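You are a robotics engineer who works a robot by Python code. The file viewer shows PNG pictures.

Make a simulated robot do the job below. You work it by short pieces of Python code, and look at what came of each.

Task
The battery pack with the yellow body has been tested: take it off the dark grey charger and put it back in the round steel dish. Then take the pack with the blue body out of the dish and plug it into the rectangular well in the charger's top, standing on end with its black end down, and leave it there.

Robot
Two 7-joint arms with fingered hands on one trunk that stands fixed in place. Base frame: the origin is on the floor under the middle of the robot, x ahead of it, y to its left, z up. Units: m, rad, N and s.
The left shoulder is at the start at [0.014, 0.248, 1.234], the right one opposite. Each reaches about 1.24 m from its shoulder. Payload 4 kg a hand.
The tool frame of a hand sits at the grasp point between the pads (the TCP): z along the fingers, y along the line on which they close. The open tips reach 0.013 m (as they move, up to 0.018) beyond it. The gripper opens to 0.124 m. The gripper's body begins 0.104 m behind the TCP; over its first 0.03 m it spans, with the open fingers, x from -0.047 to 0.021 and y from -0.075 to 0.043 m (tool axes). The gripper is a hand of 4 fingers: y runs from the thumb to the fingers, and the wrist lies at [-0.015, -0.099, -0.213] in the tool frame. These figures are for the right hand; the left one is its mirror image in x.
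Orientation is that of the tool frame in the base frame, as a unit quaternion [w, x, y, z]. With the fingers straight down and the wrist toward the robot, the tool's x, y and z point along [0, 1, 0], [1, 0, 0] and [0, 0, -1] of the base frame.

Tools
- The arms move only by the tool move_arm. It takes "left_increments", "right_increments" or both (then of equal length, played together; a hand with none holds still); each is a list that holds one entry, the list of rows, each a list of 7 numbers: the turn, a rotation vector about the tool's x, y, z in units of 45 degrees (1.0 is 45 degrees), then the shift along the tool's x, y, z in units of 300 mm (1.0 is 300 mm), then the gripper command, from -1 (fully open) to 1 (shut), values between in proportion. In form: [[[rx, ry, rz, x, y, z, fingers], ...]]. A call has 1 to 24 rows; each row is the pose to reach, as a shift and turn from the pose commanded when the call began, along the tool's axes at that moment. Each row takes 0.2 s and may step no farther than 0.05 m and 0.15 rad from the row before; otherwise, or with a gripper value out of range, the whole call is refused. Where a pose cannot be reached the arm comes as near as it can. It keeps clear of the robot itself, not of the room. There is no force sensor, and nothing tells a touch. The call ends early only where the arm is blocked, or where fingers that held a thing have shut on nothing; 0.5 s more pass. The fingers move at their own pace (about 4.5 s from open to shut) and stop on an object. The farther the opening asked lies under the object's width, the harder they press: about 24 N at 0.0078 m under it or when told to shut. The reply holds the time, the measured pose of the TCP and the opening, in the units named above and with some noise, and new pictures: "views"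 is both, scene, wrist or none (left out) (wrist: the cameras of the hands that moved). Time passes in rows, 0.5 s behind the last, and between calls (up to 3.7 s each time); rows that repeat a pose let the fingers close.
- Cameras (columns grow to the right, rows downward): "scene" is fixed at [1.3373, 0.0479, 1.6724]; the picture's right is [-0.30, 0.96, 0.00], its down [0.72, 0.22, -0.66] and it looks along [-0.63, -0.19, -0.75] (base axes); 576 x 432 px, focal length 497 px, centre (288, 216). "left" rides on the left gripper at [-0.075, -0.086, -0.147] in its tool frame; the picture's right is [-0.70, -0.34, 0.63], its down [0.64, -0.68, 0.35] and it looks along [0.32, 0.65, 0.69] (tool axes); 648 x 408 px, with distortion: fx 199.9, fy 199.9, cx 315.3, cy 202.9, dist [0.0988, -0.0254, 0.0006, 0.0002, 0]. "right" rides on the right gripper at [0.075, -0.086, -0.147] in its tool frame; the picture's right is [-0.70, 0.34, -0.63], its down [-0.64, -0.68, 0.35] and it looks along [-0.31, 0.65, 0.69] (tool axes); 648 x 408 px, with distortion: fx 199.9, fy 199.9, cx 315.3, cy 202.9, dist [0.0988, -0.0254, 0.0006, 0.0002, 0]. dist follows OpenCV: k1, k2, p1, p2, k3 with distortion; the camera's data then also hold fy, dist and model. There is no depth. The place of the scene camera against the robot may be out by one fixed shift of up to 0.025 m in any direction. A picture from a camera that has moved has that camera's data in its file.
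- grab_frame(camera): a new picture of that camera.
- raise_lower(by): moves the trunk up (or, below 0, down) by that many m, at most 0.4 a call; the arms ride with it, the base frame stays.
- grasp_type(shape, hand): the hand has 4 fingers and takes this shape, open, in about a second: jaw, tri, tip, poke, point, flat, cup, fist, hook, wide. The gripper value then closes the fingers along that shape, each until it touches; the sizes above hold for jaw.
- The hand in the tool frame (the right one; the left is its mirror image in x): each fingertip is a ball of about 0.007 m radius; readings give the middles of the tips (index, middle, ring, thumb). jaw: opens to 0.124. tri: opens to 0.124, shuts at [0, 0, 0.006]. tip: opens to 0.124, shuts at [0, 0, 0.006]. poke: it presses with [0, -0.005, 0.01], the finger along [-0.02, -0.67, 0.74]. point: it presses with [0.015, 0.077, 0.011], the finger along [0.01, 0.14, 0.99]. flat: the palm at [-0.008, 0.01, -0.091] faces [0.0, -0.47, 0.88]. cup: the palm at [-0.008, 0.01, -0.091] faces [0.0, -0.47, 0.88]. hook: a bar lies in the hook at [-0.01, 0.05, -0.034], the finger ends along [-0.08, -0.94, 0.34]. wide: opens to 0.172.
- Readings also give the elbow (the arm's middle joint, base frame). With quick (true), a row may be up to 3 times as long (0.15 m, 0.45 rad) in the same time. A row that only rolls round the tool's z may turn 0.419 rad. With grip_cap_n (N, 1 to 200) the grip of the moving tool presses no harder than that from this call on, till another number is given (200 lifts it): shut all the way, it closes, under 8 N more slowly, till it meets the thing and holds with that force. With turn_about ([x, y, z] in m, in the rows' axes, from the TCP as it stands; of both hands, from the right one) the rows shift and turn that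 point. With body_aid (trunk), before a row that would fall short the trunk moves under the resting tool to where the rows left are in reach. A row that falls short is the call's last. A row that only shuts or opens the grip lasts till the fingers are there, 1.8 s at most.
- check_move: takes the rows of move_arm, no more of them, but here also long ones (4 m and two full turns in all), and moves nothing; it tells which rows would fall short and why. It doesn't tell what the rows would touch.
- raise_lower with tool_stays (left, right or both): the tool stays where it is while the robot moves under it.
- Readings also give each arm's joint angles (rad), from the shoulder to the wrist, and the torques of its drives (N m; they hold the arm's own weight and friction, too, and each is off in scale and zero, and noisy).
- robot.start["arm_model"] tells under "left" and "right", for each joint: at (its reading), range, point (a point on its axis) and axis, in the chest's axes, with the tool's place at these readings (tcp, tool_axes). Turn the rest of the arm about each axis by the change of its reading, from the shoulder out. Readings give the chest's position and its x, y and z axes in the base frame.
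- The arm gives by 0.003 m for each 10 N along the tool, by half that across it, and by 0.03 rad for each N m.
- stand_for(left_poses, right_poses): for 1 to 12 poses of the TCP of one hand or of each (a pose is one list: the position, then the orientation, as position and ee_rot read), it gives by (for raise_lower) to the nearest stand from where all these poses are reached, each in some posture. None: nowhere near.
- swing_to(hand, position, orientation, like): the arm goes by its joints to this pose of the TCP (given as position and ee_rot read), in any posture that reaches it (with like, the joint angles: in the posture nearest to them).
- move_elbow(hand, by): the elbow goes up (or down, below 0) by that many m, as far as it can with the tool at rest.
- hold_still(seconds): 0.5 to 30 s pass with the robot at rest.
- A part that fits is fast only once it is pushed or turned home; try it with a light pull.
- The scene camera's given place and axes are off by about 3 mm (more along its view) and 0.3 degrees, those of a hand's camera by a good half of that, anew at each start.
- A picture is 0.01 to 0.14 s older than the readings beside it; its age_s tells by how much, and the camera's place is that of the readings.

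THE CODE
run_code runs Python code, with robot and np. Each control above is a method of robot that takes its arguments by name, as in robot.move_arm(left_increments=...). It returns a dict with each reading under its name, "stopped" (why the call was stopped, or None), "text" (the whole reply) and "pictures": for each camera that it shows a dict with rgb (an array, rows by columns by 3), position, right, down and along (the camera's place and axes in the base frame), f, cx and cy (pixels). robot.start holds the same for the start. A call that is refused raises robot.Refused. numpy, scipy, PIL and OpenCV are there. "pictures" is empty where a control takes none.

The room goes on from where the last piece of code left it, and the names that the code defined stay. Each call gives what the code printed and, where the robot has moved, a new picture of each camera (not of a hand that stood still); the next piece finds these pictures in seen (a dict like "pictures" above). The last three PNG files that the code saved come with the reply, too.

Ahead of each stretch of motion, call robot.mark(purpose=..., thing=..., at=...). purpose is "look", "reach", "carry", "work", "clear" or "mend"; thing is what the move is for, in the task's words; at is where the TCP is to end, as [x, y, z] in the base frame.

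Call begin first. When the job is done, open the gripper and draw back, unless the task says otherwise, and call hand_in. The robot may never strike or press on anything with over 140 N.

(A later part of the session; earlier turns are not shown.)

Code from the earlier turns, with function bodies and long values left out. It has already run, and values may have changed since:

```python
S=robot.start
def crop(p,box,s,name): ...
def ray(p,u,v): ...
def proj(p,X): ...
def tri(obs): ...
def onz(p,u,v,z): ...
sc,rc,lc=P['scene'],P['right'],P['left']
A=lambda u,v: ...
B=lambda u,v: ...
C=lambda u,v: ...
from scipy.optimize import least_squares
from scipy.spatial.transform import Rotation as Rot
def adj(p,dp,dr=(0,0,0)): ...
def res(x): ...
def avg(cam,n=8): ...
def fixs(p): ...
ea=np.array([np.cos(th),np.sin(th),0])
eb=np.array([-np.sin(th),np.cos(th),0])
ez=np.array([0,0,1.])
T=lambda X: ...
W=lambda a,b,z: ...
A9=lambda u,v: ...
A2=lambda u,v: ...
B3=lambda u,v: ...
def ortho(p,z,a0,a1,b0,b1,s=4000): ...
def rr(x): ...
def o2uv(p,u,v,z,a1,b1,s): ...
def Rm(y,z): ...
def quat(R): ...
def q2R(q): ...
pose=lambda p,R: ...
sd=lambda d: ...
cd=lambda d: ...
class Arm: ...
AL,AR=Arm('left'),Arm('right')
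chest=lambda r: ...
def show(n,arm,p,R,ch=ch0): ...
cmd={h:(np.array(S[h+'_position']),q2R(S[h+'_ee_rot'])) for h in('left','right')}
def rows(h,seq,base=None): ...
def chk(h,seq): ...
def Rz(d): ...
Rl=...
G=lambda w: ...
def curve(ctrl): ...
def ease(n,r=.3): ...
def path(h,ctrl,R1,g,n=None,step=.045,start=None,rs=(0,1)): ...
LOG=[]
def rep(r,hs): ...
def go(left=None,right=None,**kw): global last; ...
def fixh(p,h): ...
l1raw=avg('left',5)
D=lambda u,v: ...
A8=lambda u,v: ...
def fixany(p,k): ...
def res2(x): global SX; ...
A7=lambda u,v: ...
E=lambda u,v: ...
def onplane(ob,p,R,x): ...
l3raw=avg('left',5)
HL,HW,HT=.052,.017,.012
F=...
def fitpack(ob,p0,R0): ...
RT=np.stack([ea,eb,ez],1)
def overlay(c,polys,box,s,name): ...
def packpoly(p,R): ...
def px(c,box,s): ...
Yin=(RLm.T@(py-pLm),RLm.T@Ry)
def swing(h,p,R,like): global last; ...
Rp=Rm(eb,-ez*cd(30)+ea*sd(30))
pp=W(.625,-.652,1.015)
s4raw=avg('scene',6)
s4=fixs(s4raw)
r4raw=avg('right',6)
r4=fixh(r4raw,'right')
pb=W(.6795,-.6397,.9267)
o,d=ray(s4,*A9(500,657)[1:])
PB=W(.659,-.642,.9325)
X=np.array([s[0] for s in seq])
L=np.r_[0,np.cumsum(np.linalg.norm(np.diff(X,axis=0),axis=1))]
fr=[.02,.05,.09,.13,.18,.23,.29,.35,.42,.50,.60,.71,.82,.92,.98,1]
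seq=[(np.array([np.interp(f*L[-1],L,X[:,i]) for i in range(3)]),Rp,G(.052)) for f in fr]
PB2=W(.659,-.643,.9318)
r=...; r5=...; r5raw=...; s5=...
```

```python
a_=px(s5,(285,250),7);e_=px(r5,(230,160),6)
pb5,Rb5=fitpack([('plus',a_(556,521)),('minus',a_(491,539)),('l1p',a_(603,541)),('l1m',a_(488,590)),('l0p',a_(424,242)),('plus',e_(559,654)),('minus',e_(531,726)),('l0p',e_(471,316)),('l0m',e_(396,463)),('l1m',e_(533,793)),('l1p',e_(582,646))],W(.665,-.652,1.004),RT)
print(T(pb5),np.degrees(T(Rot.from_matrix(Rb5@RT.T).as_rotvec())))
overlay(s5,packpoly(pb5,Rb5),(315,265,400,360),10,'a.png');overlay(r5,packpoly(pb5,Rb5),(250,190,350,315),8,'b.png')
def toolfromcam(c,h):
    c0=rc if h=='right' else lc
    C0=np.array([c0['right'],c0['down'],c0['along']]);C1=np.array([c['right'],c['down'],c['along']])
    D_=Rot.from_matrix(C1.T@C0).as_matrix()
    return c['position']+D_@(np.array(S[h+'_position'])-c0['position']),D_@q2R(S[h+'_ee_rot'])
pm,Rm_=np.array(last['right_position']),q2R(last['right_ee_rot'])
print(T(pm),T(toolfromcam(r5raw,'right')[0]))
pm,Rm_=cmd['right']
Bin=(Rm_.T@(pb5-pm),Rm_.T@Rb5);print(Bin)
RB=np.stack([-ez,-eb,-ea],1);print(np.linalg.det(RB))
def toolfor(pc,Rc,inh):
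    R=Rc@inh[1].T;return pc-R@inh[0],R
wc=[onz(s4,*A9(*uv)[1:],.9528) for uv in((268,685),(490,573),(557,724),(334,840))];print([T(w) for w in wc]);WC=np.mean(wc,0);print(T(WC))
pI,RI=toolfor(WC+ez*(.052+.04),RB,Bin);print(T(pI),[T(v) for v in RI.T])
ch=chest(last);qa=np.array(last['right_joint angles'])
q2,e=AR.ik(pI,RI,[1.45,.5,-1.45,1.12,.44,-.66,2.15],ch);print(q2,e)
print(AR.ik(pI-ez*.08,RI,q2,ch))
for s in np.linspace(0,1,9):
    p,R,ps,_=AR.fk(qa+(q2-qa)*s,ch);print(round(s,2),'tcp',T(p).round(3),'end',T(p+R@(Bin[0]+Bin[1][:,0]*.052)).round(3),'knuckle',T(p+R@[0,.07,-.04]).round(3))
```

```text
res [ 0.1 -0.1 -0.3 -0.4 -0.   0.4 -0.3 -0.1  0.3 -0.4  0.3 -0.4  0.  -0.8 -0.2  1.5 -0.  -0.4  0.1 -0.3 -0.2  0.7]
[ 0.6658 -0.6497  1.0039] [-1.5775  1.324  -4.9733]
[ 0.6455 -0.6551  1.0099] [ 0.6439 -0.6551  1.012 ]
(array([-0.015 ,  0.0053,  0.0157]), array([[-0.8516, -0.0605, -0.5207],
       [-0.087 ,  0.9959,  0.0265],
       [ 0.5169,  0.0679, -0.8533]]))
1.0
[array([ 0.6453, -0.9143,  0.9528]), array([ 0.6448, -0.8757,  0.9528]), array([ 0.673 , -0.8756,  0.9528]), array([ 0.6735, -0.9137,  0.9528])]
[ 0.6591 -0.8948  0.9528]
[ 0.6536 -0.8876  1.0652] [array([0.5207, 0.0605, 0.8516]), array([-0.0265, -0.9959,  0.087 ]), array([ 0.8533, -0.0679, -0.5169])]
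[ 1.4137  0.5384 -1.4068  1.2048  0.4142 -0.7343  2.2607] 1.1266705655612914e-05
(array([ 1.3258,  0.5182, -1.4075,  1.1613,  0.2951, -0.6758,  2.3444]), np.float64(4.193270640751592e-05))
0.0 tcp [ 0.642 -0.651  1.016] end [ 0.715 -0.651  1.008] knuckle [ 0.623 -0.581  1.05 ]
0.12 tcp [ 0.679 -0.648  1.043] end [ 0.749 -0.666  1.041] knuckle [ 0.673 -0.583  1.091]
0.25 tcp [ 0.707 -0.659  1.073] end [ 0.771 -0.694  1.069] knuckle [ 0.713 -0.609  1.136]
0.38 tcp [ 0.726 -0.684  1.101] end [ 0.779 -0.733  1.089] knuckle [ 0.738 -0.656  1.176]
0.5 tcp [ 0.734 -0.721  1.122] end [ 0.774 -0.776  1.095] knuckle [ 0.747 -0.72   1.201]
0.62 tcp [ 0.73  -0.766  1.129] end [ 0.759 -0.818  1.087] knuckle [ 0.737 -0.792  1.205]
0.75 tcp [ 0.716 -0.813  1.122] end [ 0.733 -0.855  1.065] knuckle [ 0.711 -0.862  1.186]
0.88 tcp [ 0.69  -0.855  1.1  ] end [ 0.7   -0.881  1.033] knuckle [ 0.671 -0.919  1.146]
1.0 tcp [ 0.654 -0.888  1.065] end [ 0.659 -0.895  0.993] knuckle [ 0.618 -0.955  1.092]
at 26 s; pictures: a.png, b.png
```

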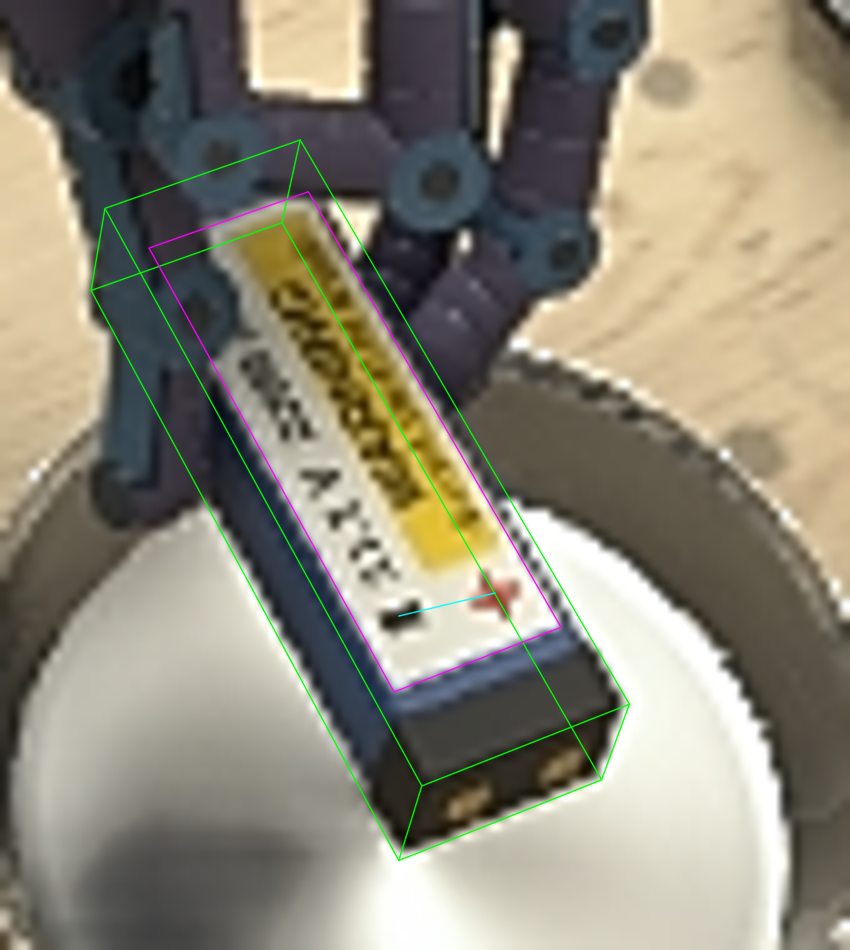

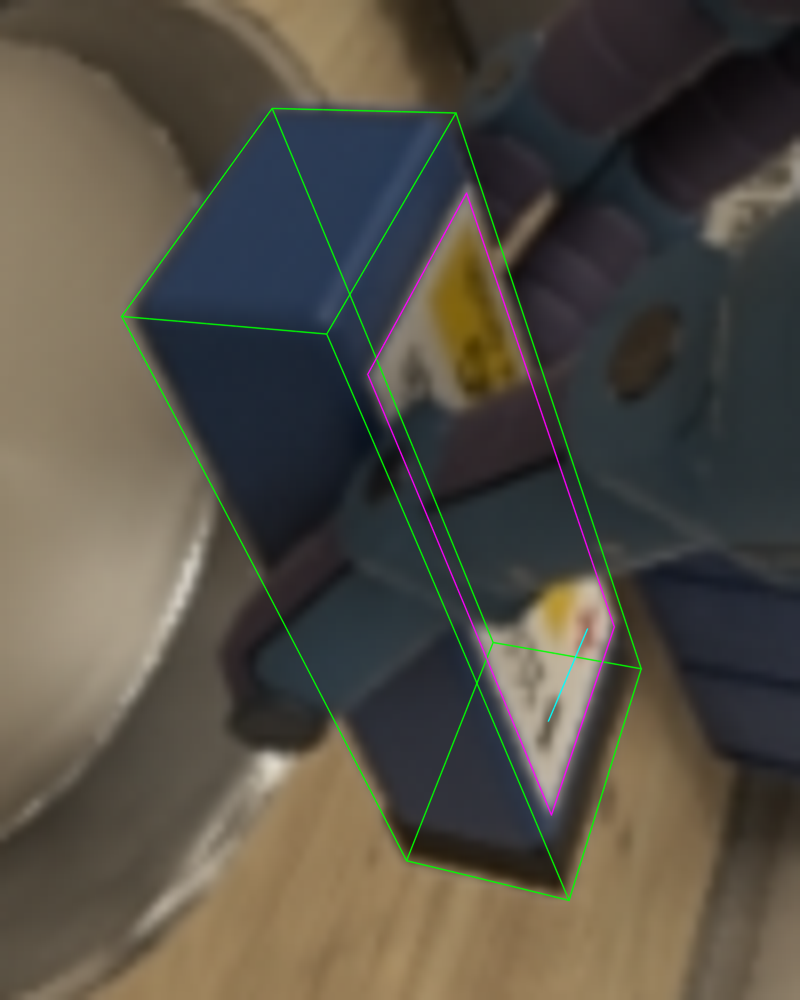

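```python
for c,h,rr_ in((rc,'right',S),(r4raw,'right',LOG[4]),(r5raw,'right',last),(lc,'left',S),(l1raw,'left',LOG[0]),(l3raw,'left',LOG[3])):
    print(h,q2R(rr_[h+'_ee_rot']).T@(c['position']-np.array(rr_[h+'_position'])))
robot.mark(purpose='carry',thing='pack with the blue body',at=pI.tolist())
r=swing('right',pI,RI,q2)
s6raw=avg('scene',6);s6=fixs(s6raw);r6raw=avg('right',6);r6=fixh(r6raw,'right');l6=fixh(avg('left',3),'left')
DC=W(.6805,-.6395,.9147)
circ=lambda z,r_:np.array([DC*[1,1,0]+[r_*np.cos(t),r_*np.sin(t),z] for t in np.linspace(0,2*np.pi,40)])
pl,Rl=np.array(r['left_position']),q2R(r['left_ee_rot'])
pol=packpoly(pI+RI@Bin[0],RI@Bin[1])+[(np.array(wc+wc[:1]),(255,0,0))]
overlay(s6,pol+[(circ(.9147,.0628),(255,0,0)),(circ(.9425,.0744),(255,0,0))]+packpoly(pl+Rl@Yin[0],Rl@Yin[1]),(130,220,530,432),4,'a.png')
overlay(r6,pol,(230,170,430,380),5,'b.png')
```

```text
right [ 0.0754 -0.0857 -0.1456]
right [ 0.0758 -0.0845 -0.1481]
right [ 0.0758 -0.0857 -0.1482]
left [-0.0738 -0.0851 -0.1449]
left [-0.0755 -0.0851 -0.1442]
left [-0.0746 -0.0861 -0.1466]
Traceback (most recent call last):
  File "code21", line 4, in <module>
    r=swing('right',pI,RI,q2)
  File "code16", line 5, in swing
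    r=robot.swing_to(hand=h,position=[float(v) for v in p],orientation=[float(v) for v in quat(R)],like=[float(v) for v in like])
Refused: it found no way there; nothing moved
at 26 s; pictures: scene
```

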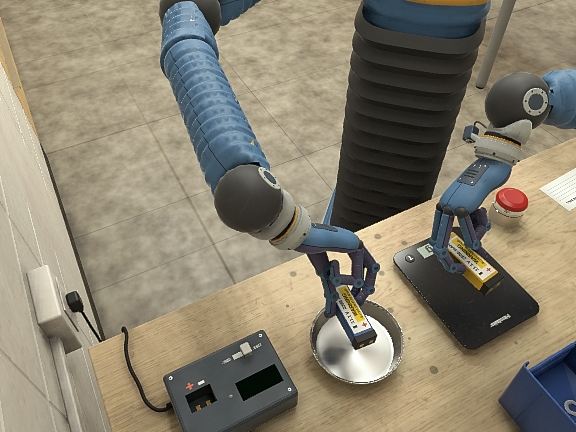

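```python
def jpath(arm,qa,qb,start,end,ss,g):
    pa,Ra=arm.fk(qa,ch)[:2];pb_,Rb_=arm.fk(qb,ch)[:2]
    ra=Rot.from_matrix(start[1]@Ra.T).as_rotvec();rb=Rot.from_matrix(end[1]@Rb_.T).as_rotvec()
    out=[]
    for s in ss:
        p,R=arm.fk(qa+(qb-qa)*s,ch)[:2]
        out.append((p+(1-s)*(start[0]-pa)+s*(end[0]-pb_),Rot.from_rotvec((1-s)*ra+s*rb).as_matrix()@R,g))
    return out
def steps(h,seq):
    q=[cmd[h]]+seq
    return np.array([[np.linalg.norm(b[0]-a[0]),Rot.from_matrix(b[1]@a[1].T).magnitude()] for a,b in zip(q[:-1],q[1:])])
q2A=q2+np.array([0,0,0,0,-np.pi,0,-np.pi]);q2A[5]*=-1
for nm,qb in(('up',q2),('down',q2A)):
    seq=jpath(AR,qa,qb,cmd['right'],(pI,RI),np.linspace(0,1,22)[1:],1.)
    print(nm,steps('right',seq).sum(0))
    chk('right',seq+[(pI-ez*.04,RI,1),(pI-ez*.085,RI,1)])
    for p,R,g in seq[1::3]:print('   tcp',T(p).round(3),'end',T(p+R@(Bin[0]+Bin[1][:,0]*.052)).round(3),'knuckle',T(p+R@[0,.07,-.04]).round(3))
print(robot.stand_for(right_poses=[pose(pI,RI)])['text'],robot.stand_for(right_poses=[pose(pp,Rp)])['text'])
```

```text
up [0.3842 3.1188]
right every row is in reach
right fingertips at the last pose, as now bent (base frame): [[1.115, -0.179, 0.988], [1.109, -0.185, 0.973], [1.026, -0.215, 1.0], [1.081, -0.146, 0.974]]
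   tcp [ 0.673 -0.65   1.03 ] end [ 0.745 -0.664  1.028] knuckle [ 0.664 -0.584  1.075]
   tcp [ 0.707 -0.66   1.066] end [ 0.771 -0.694  1.062] knuckle [ 0.712 -0.608  1.128]
   tcp [ 0.728 -0.687  1.099] end [ 0.78  -0.737  1.085] knuckle [ 0.741 -0.661  1.174]
   tcp [ 0.735 -0.731  1.121] end [ 0.773 -0.785  1.092] knuckle [ 0.747 -0.736  1.201]
   tcp [ 0.728 -0.783  1.127] end [ 0.752 -0.832  1.079] knuckle [ 0.732 -0.818  1.199]
   tcp [ 0.705 -0.835  1.112] end [ 0.719 -0.869  1.05 ] knuckle [ 0.694 -0.892  1.168]
   tcp [ 0.669 -0.877  1.079] end [ 0.675 -0.892  1.008] knuckle [ 0.639 -0.944  1.113]
down [0.2633 3.3349]
right right hand would fall short: row 21 (row 21: the arm is stretched; short by 0.005 m and 4.328 rad; another posture of the arm reaches the last pose; with body_aid the robot looks for a place from which the rows are in reach)
right fingertips at the last pose, as now bent (base frame): [[1.115, -0.179, 0.988], [1.109, -0.185, 0.973], [1.026, -0.215, 1.0], [1.081, -0.146, 0.974]]
   tcp [ 0.652 -0.695  0.997] end [ 0.724 -0.686  0.997] knuckle [ 0.621 -0.621  1.01 ]
   tcp [ 0.66  -0.75   0.991] end [ 0.729 -0.726  0.995] knuckle [ 0.615 -0.686  0.973]
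   tcp [ 0.666 -0.796  1.   ] end [ 0.727 -0.756  0.996] knuckle [ 0.611 -0.756  0.957]
   tcp [ 0.669 -0.83   1.015] end [ 0.72  -0.782  0.994] knuckle [ 0.609 -0.825  0.962]
   tcp [ 0.669 -0.854  1.033] end [ 0.706 -0.808  0.99 ] knuckle [ 0.61  -0.884  0.987]
   tcp [ 0.665 -0.871  1.048] end [ 0.688 -0.84   0.986] knuckle [ 0.612 -0.928  1.028]
   tcp [ 0.657 -0.883  1.061] end [ 0.667 -0.88   0.989] knuckle [ 0.616 -0.951  1.076]
by: -0.2 by: -0.1
at 26 s; pictures: scene
```

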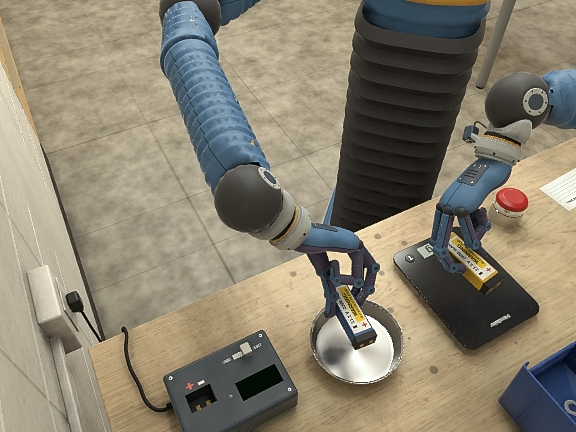

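```python
w=np.array([.35,.7,.9]+[1]*18+[.9,.6,.3]);ss=np.cumsum(w)/w.sum()
fine=np.linspace(0,1,101);st=steps('right',jpath(AR,qa,q2,cmd['right'],(pI,RI),fine[1:],1.))[:,1];cu=np.r_[0,np.cumsum(st)]/st.sum()
seqR=jpath(AR,qa,q2,cmd['right'],(pI,RI),np.interp(ss,cu,fine),1.)
DC=W(.6805,-.6395,.9147)
pD,RD=toolfor(DC+ez*.012,Rz(5)@RT,Yin);print(T(pD))
seqL=path('left',[pD+ez*.10+eb*.03,pD+ez*.04],RD,1.,n=11)
seqL=[(*cmd['left'],1.)]*13+seqL
print(steps('right',seqR).max(0),steps('left',seqL).max(0))
c=robot.check_move(left_increments=rows('left',seqL),right_increments=rows('right',seqR));print(c['text'])
if 'every row' in c['text'] and 'fall short' not in c['text']:
    robot.mark(purpose='carry',thing='pack with the blue body, and the yellow pack to the steel dish',at=pI.tolist())
    r=go(left=seqL,right=seqR)
    s6raw=avg('scene',6);s6=fixs(s6raw);r6raw=avg('right',6);r6=fixh(r6raw,'right');l6raw=avg('left',6);l6=fixh(l6raw,'left')
    circ=lambda z,r_:np.array([DC*[1,1,0]+[r_*np.cos(t),r_*np.sin(t),z] for t in np.linspace(0,2*np.pi,40)])
    pl,Rl=np.array(r['left_position']),q2R(r['left_ee_rot'])
    pol=packpoly(pI+RI@Bin[0],RI@Bin[1])+[(np.array(wc+wc[:1]),(255,0,0))]
    overlay(s6,pol+[(circ(.9147,.0628),(255,0,0)),(circ(.9425,.0744),(255,0,0))]+packpoly(pl+Rl@Yin[0],Rl@Yin[1]),(130,220,530,432),4,'a.png')
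    overlay(r6,pol,(230,170,430,380),5,'b.png')
```

```text
[ 0.6763 -0.6348  0.9305]
[0.0211 0.1434] [0.0268 0.0086]
every row is in reach
left fingertips at the last pose, as now bent (base frame): [[0.943, 0.007, 0.966], [0.953, 0.019, 0.974], [0.905, 0.025, 1.053], [0.916, 0.048, 0.964]]
right fingertips at the last pose, as now bent (base frame): [[1.115, -0.179, 1.073], [1.109, -0.185, 1.058], [1.026, -0.215, 1.085], [1.081, -0.146, 1.059]]
t 32.2 stopped None chest [-0.0173, -0.0013, 1.2318]
left T [ 0.6772 -0.6322  0.973 ] err [0.0009 0.0026 0.0025] rot err [-0.0001 -0.0032  0.003 ] gap 0.033
  q [1.475, 0.443, -1.532, 1.485, 0.737, -1.004, 0.311] tau [69.72, -2.52, 16.28, -0.3, -0.29, 1.01, 0.3] elbow [ 0.6623 -0.0392  1.1777]
  tips tool [[-0.0084, 0.028, 0.0058], [0.0094, 0.0269, 0.0062], [0.0247, -0.0058, -0.0789], [-0.0003, -0.0201, 0.0081]]
  tips T [[0.6729, -0.6608, 0.9655], [0.6884, -0.6591, 0.9743], [0.6577, -0.6212, 1.0528], [0.6812, -0.6126, 0.9646]]
right T [ 0.6536 -0.8878  1.0661] err [-0.     -0.0002  0.0009] rot err [ 0.0029 -0.0017  0.0018] gap 0.0345
  q [1.532, 0.552, -1.611, 1.229, 0.445, -0.703, 2.41] tau [64.97, 1.85, 27.98, -1.98, -0.76, 0.55, 0.0] elbow [-0.011  -0.6858  1.2038]
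  tips tool [[0.0087, 0.0284, 0.0057], [-0.0096, 0.0275, 0.0058], [-0.0243, -0.0055, -0.0787], [-0.0011, -0.0187, 0.0081]]
  tips T [[0.6623, -0.9159, 1.073], [0.6529, -0.9161, 1.0572], [0.5739, -0.8786, 1.0855], [0.6604, -0.8697, 1.0594]]
{"left joints allow a turn about the tool's z of": [2.967, -1.92], "right joints allow a turn about the tool's z of": [2.269, -2.618]}
at 32 s; pictures: scene, right, left, a.png, b.png
```

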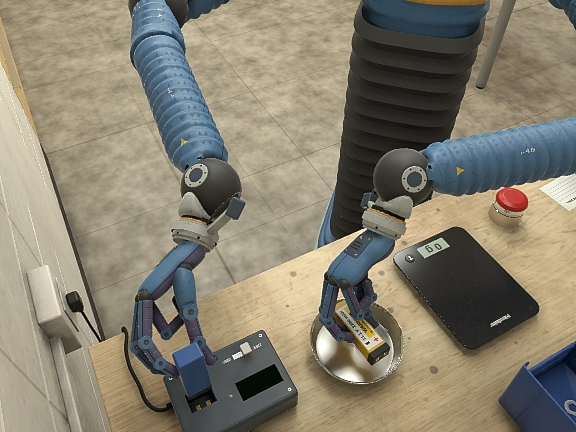

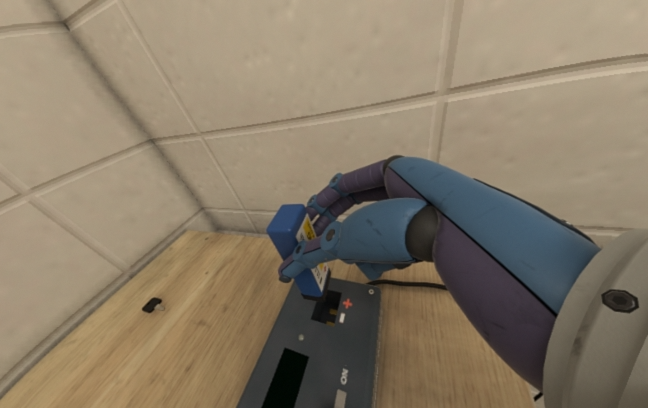

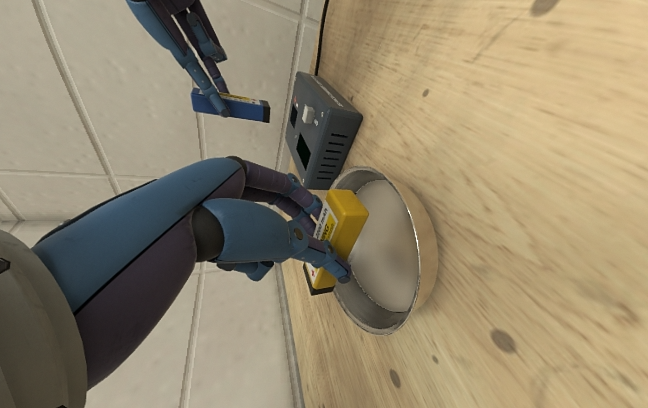

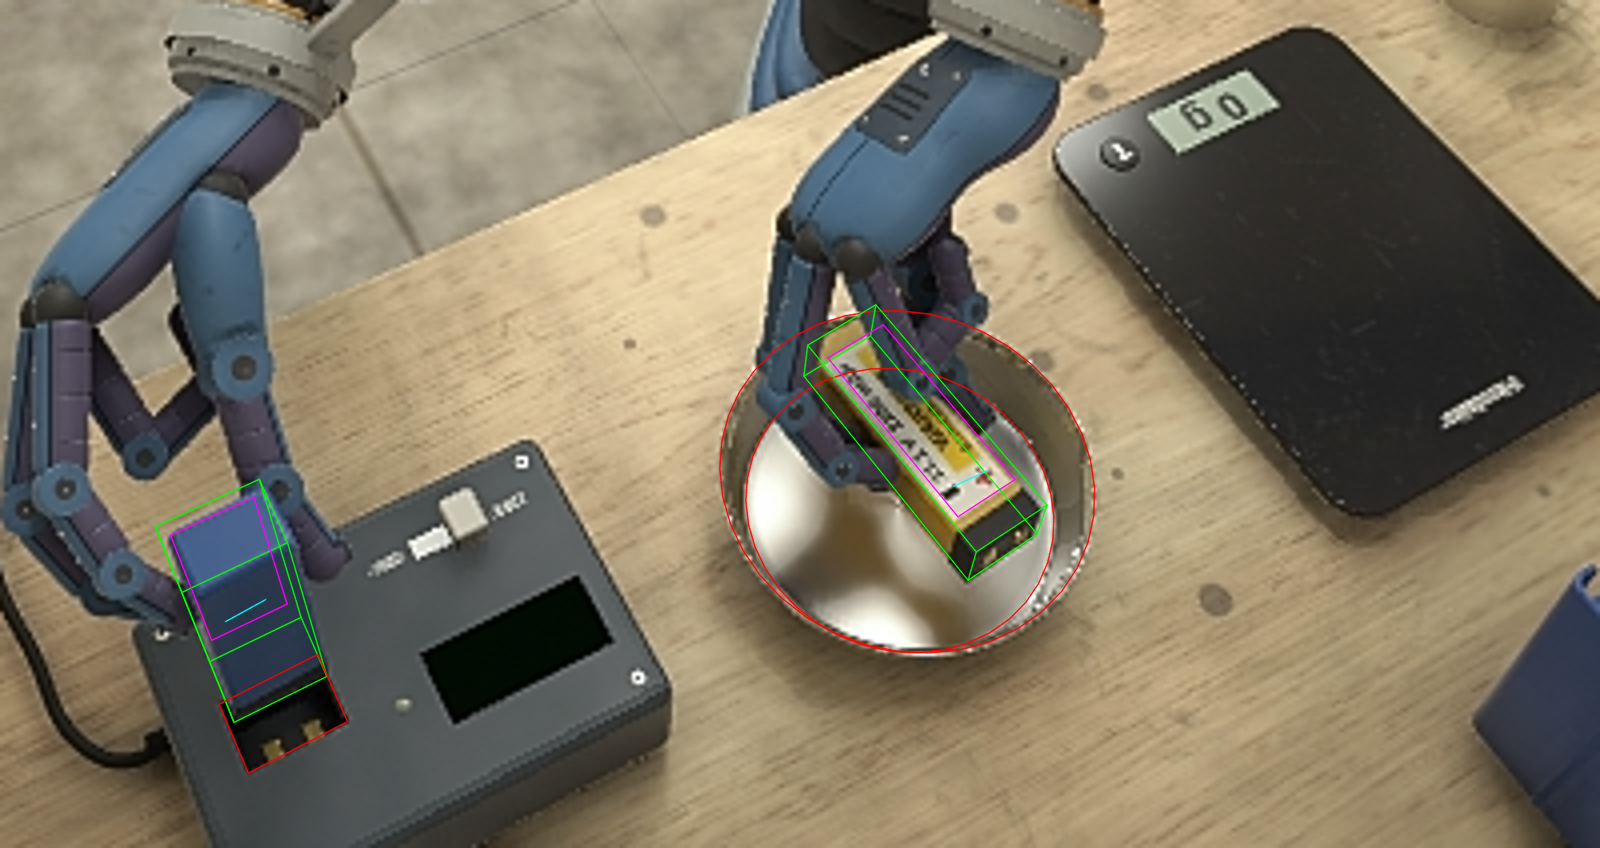

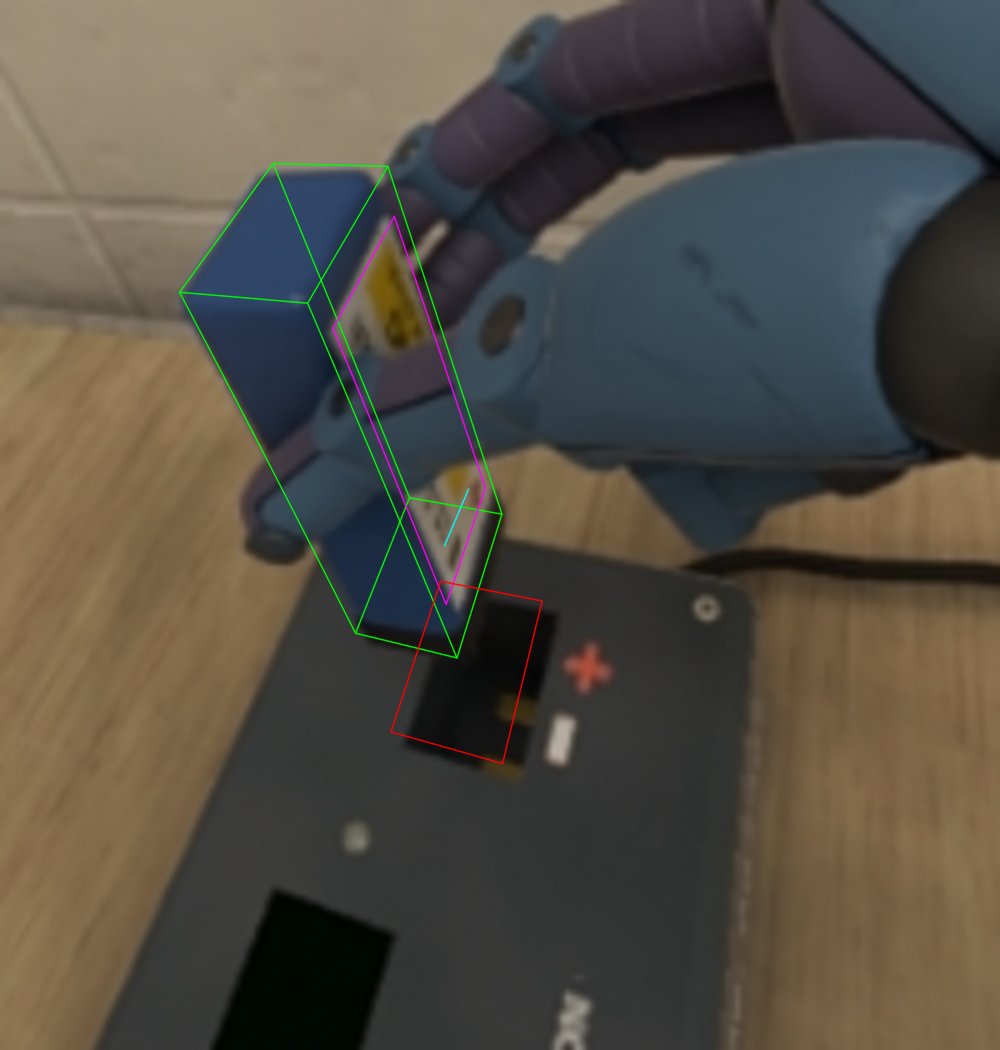

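```python
pD2=pD-W(.001,.002,.002)
robot.mark(purpose='carry',thing='battery pack with the yellow body',at=pD2.tolist())
p0=cmd['left'][0]
r=go(left=[(p0+(pD2-p0)*f,RD,1.) for f in(.15,.42,.68,.86,.96,1)],views='both')
pl,Rl=np.array(r['left_position']),q2R(r['left_ee_rot'])
pol=[(circ(.9147,.0628),(255,0,0)),(circ(.9425,.0744),(255,0,0))]+packpoly(DC+ez*.012,Rz(5)@RT)
overlay(fixs(r['pictures']['scene']),pol,(295,280,410,390),8,'a.png')
overlay(fixh(r['pictures']['left'],'left'),pol,(270,110,440,350),4.5,'b.png')
```

```text
t 33.9 stopped None chest [-0.0178, -0.0014, 1.2319]
left T [ 0.6748 -0.6353  0.9321] err [-0.0005  0.0015  0.0036] rot err [-0.0006 -0.003   0.0047] gap 0.033
  q [1.424, 0.431, -1.538, 1.459, 0.684, -0.972, 0.328] tau [64.49, -2.35, 14.04, 0.25, 0.32, 0.88, 0.41] elbow [ 0.6564 -0.045   1.1541]
  tips tool [[-0.0084, 0.028, 0.0058], [0.0094, 0.0269, 0.0062], [0.0247, -0.0058, -0.0789], [-0.0003, -0.0201, 0.0081]]
  tips T [[0.6705, -0.6639, 0.9246], [0.686, -0.6622, 0.9334], [0.6553, -0.6243, 1.0119], [0.6787, -0.6157, 0.9237]]
{"left joints allow a turn about the tool's z of": [2.967, -2.094]}
at 34 s; pictures: scene, left, a.png, b.png
```

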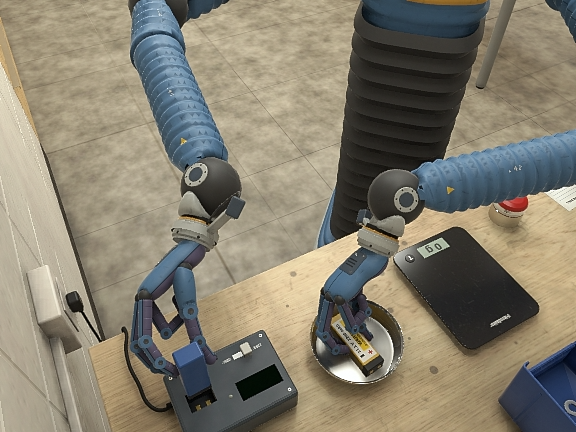

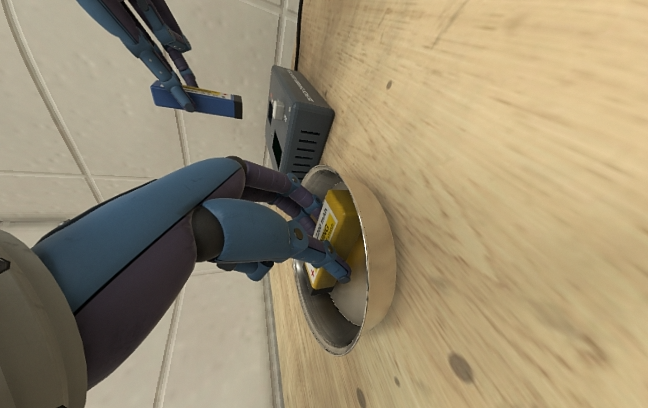

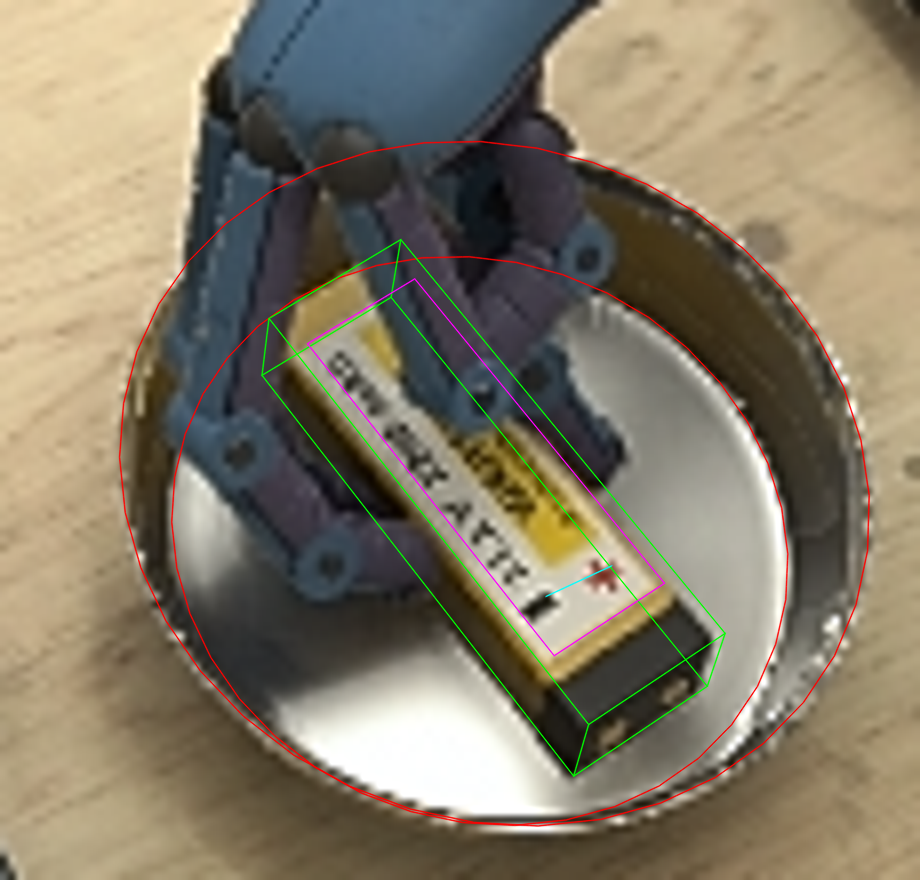

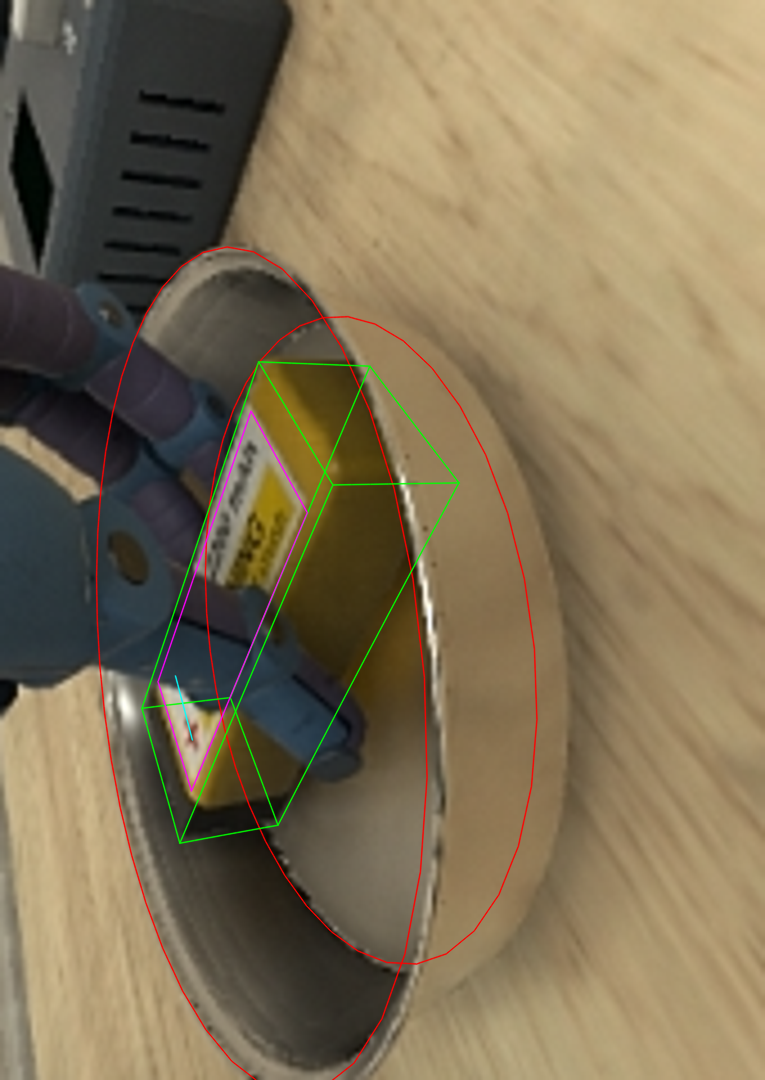

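```python
l7raw=avg('left',6)
pe=W(.655,-.575,1.065)
robot.mark(purpose='clear',thing='battery pack with the yellow body',at=pe.tolist())
p1=pD2-ez*.001+eb*.001
seq=[(p1,RD,G(.054))]*6+path('left',[p1+ez*.07,pe],RD,G(.054),n=8,start=(p1,RD))
seq=seq[:10]+[(p,R,-1.) for p,R,g in seq[10:]]
r=go(left=seq)
s8raw=avg('scene',8);s8=fixs(s8raw);r8raw=avg('right',8);r8=fixh(r8raw,'right');l8raw=avg('left',8);l8=fixh(l8raw,'left')
def gam(c,g=.6):return {**c,'rgb':255*(np.asarray(c['rgb'])/255.)**g}
crop(gam(s8),(150,330,260,432),10,'a.png');crop(gam(r8),(240,195,400,408),6,'b.png');crop(gam(l6),(180,60,370,200),7,'c.png')
```

```text
t 37.2 stopped None chest [-0.0177, -0.0011, 1.2318]
left T [ 0.6568 -0.5757  1.0665] err [ 0.0018 -0.0007  0.0015] rot err [-0.0006 -0.003   0.0047] gap 0.1148
  q [1.559, 0.546, -1.48, 1.676, 0.819, -1.133, 0.311] tau [63.95, -2.23, 15.51, -1.55, -0.02, 0.8, 0.32] elbow [0.6797 0.0101 1.2208]
  tips tool [[-0.0091, 0.0692, 0.0049], [0.0088, 0.0675, 0.0047], [0.0237, -0.0101, -0.0673], [0.0003, -0.0681, 0.0017]]
  tips T [[0.6514, -0.6453, 1.0621], [0.6667, -0.643, 1.0714], [0.6425, -0.561, 1.1356], [0.6581, -0.5078, 1.0608]]
{"left joints allow a turn about the tool's z of": [3.142, -1.571]}
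at 38 s; pictures: scene, left, a.png, b.png, c.png
```

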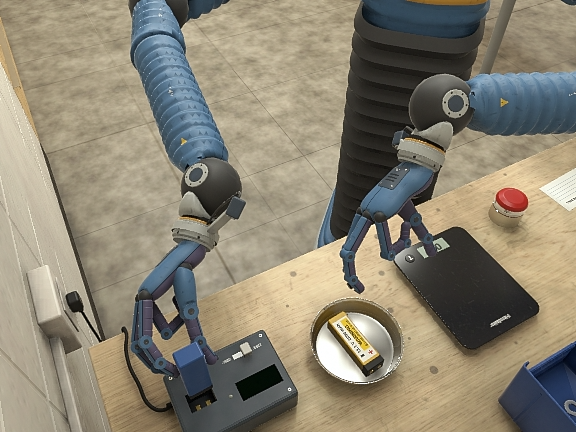

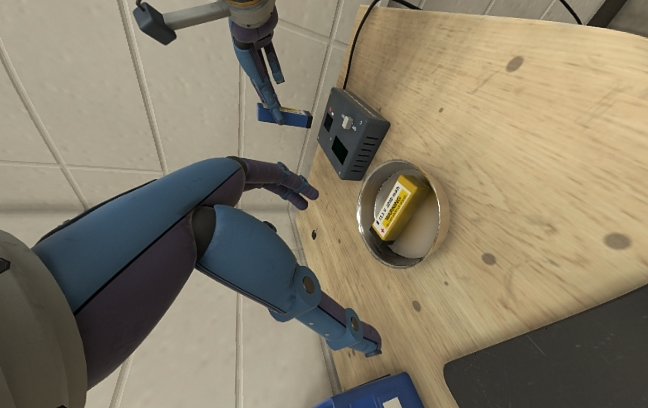

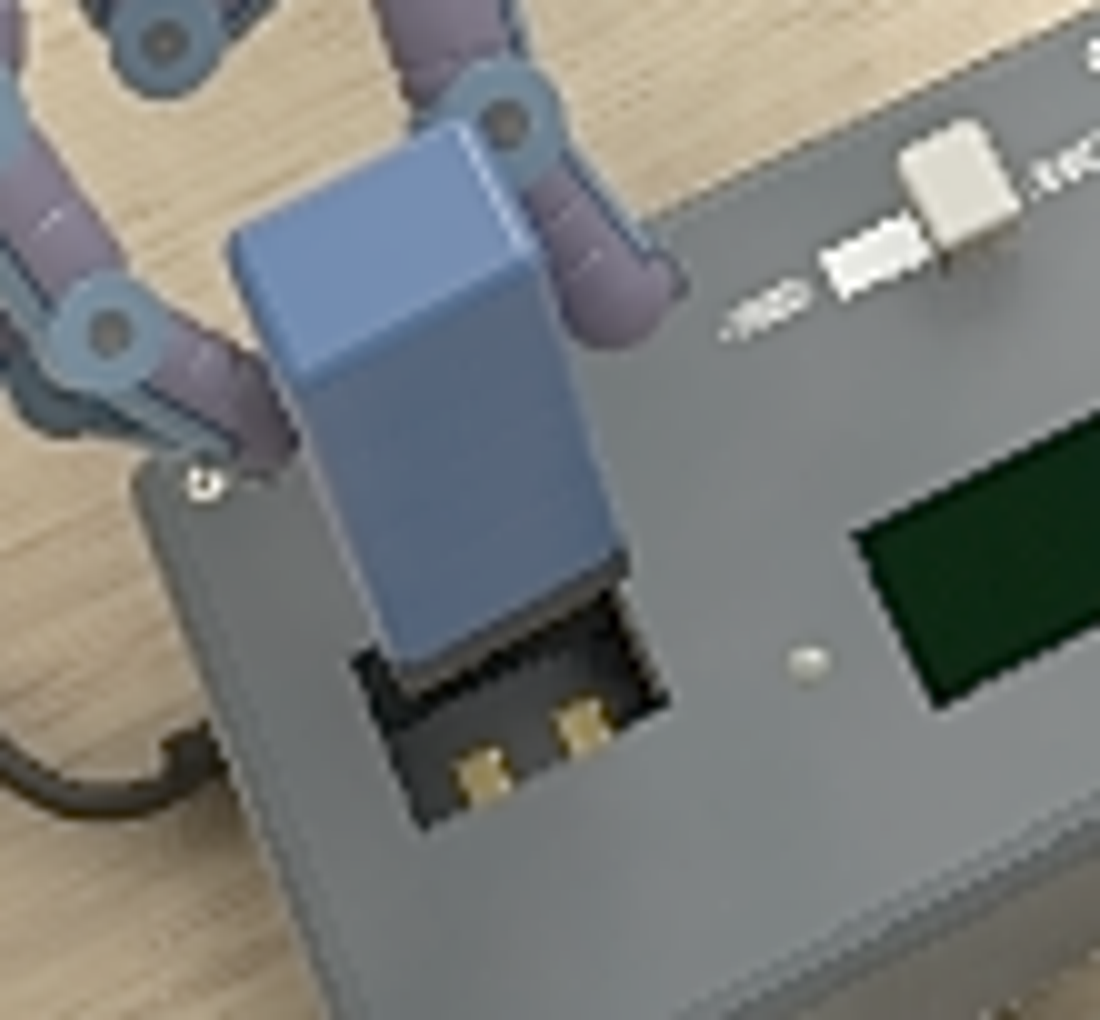

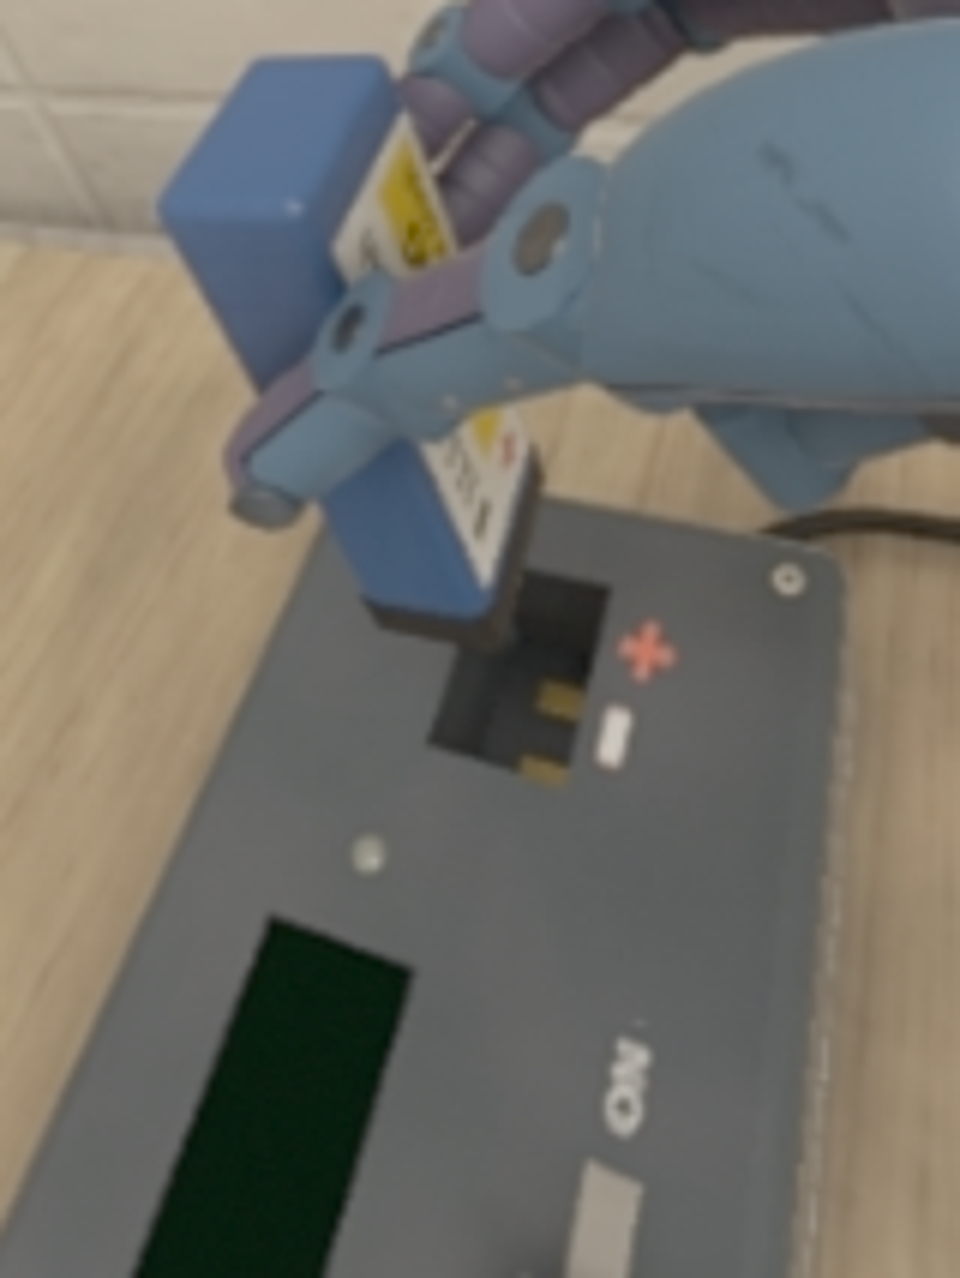

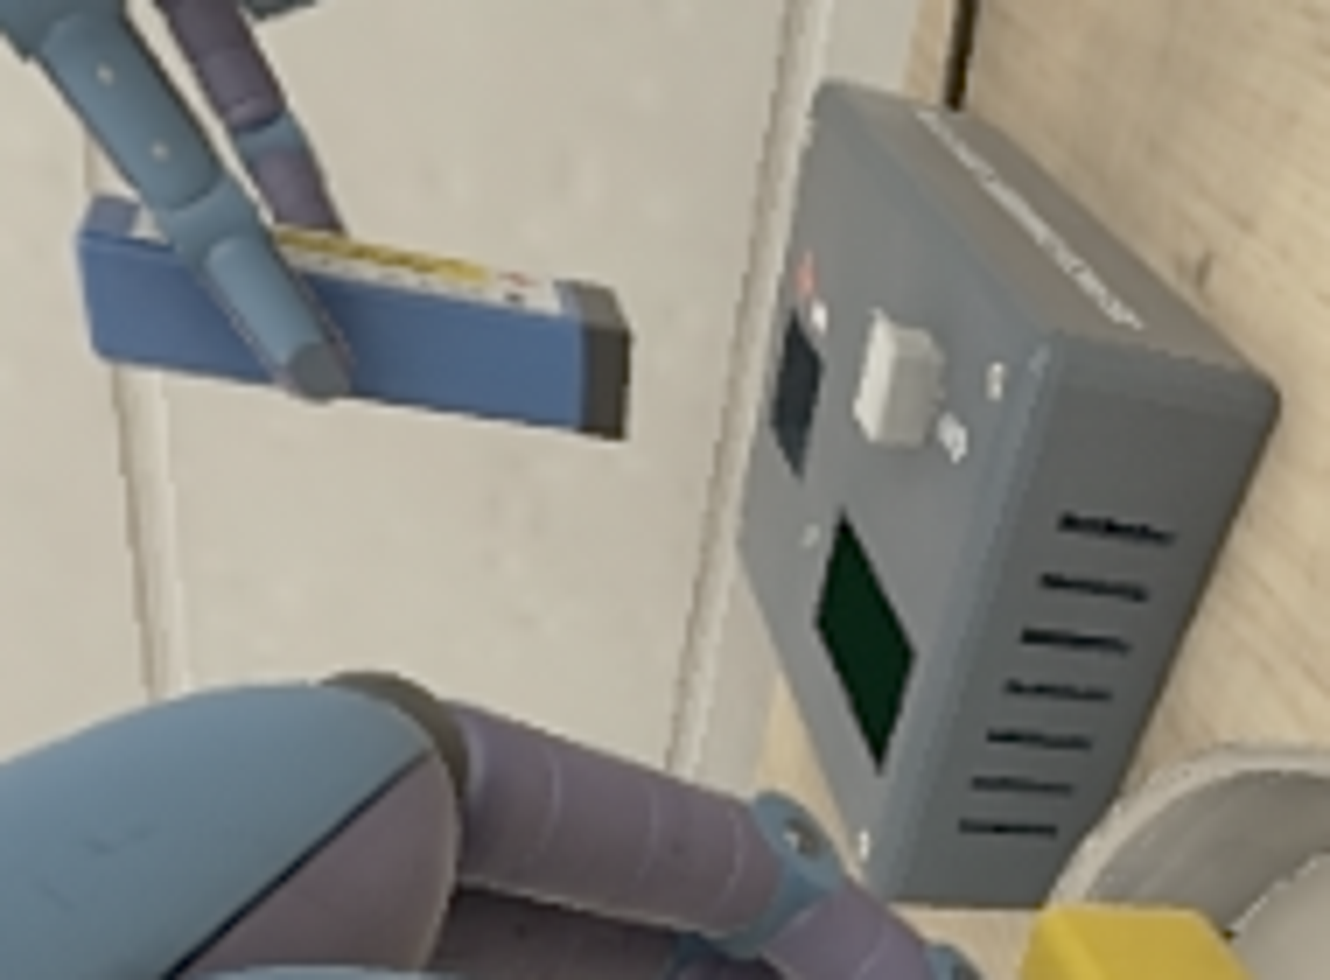

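```python
a_=px('s',(150,330),10);e_=px('r',(240,195),6);f_=px('l',(180,60),7);g_=px('s',(145,320),8);h_=px('s',(155,320),9)
CH={'w1':[a_(349,658),e_(611,587),f_(795,316)],'w2':[h_(490,573),e_(567,787),f_(823,360)],'w3':[a_(672,704),e_(427,742),f_(801,478)],'w4':[a_(423,833),f_(771,420)],
'plus':[h_(314,597),e_(647,651),f_(806,275)],'minus':[h_(416,563),e_(614,736),f_(819,316)],'scr':[a_(204,483),e_(788,579)],
'd3':[a_(850,535),e_(415,970),f_(842,507)],'d4':[a_(940,712),e_(271,914),f_(815,623)],'d1':[g_(1035,350),f_(916,655)],'d2':[g_(1108,483),f_(879,776)],
's2':[g_(923,123),f_(995,380)],'s3':[g_(1156,554),f_(864,846)]}
cw,ct=.0165,.0115
PK=[('plus',e_(508,450)),('minus',e_(481,521)),('l0p',e_(405,112)),('l0m',e_(332,250)),('l1m',e_(485,590)),('l1p',e_(530,445)),
([HL,-cw,-ct],e_(381,627)),([HL,-cw,ct],e_(497,652)),
([HL,cw,-ct],a_(407,697)),([HL,-cw,-ct],a_(630,575)),([-HL+.0007,HW-.0007,HT-.0007],a_(228,236)),([-HL+.0007,-HW+.0007,HT-.0007],a_(462,117)),
([HL,-cw,-ct],f_(624,440)),([HL,-cw,ct],f_(633,331)),([HL,cw,ct],f_(612,289)),([-HL+.0007,-HW+.0007,-HT+.0007],f_(97,358)),([-HL+.0007,HW-.0007,HT-.0007],f_(97,196)),('plus',f_(514,279)),('minus',f_(516,297))]
def joint(CH,PK,cams,p0,R0,sig=(.003,.006)):
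    ks=list(CH);P0=np.array([onz(cams[CH[k][0][0]],*CH[k][0][1:],.9528) for k in ks]);fr=[k for k in cams if k!='s']
    def un(x):
        cs={'s':cams['s']}
        for i,k in enumerate(fr):cs[k]=adj(cams[k],x[6+6*i:9+6*i],x[9+6*i:12+6*i])
        Q=P0.copy();Q[:,:2]+=x[6+6*len(fr):].reshape(-1,2)
        return cs,Q,p0+x[:3],Rot.from_rotvec(x[3:6]).as_matrix()@R0
    def f(x):
        cs,Q,p,R=un(x);o=[]
        for k,q in zip(ks,Q):
            for c,u,v in CH[k]:o.append((proj(cs[c],q)[0]-[u,v])/.3)
        for k,(c,u,v) in PK:o.append((proj(cs[c],p+R@np.array(F[k] if isinstance(k,str) else k))[0]-[u,v])/.45)
        for i in range(len(fr)):o+=[x[6+6*i:9+6*i]/sig[0],x[9+6*i:12+6*i]/sig[1]]
        return np.concatenate(o)
    s=least_squares(f,np.zeros(6+6*len(fr)+2*len(ks)),x_scale=.002);cs,Q,p,R=un(s.x)
    C=np.linalg.inv(s.jac.T@s.jac);print('cost',s.cost,len(s.fun),'max',np.abs(s.fun).max(),'sd',np.sqrt(np.diag(C))[:6]);print('cam adj',[T(v) for v in s.x[6:6+6*len(fr)].reshape(-1,3)])
    return cs,dict(zip(ks,Q)),p,R
cs,Q,pk,Rk=joint(CH,PK,{'s':s8,'r':r8,'l':l6},pI+RI@Bin[0],RB)
wq=[Q[k] for k in('w1','w2','w3','w4')];WC=np.mean(wq,0);print([T(v) for v in wq],T(WC))
print('pack',T(pk),'bottom-well',T(pk+Rk[:,0]*HL-WC),'rot',np.degrees(T(Rot.from_matrix(Rk@RB.T).as_rotvec())))
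print({k:T(v) for k,v in Q.items()})
pol=packpoly(pk,Rk)+[(np.array(wq+wq[:1]),(255,0,0))]
overlay(gam(cs['s']),pol,(150,330,260,432),9,'a.png');overlay(gam(cs['r']),pol,(250,195,380,345),7,'b.png');overlay(gam(cs['l']),pol,(180,60,330,160),7,'c.png')
```

```text
cost 40.85450272406843 116 max 3.6531352039037777 sd [0.0002 0.0002 0.0003 0.0032 0.0042 0.0089]
cam adj [array([ 0.0034, -0.0014,  0.0012]), array([-0.0015, -0.0007,  0.0061]), array([ 0.001 , -0.0001, -0.0008]), array([-0.0012, -0.0012,  0.0038])]
[array([ 0.6457, -0.9137,  0.9528]), array([ 0.6443, -0.8755,  0.9528]), array([ 0.673 , -0.8756,  0.9528]), array([ 0.6734, -0.9135,  0.9528])] [ 0.6591 -0.8946  0.9528]
pack [ 0.6618 -0.8926  1.0478] bottom-well [0.0008 0.002  0.043 ] rot [0.0854 2.0093 2.0912]
{'w1': array([ 0.6457, -0.9137,  0.9528]), 'w2': array([ 0.6443, -0.8755,  0.9528]), 'w3': array([ 0.673 , -0.8756,  0.9528]), 'w4': array([ 0.6734, -0.9135,  0.9528]), 'plus': array([ 0.6349, -0.9028,  0.9528]), 'minus': array([ 0.6378, -0.8859,  0.9528]), 'scr': array([ 0.6101, -0.924 ,  0.9528]), 'd3': array([ 0.6626, -0.8418,  0.9528]), 'd4': array([ 0.692 , -0.8418,  0.9528]), 'd1': array([ 0.6625, -0.7768,  0.9528]), 'd2': array([ 0.6916, -0.777 ,  0.9528]), 's2': array([ 0.6099, -0.7753,  0.9528]), 's3': array([ 0.7079, -0.7751,  0.9528])}
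at 38 s; pictures: a.png, b.png, c.png
```

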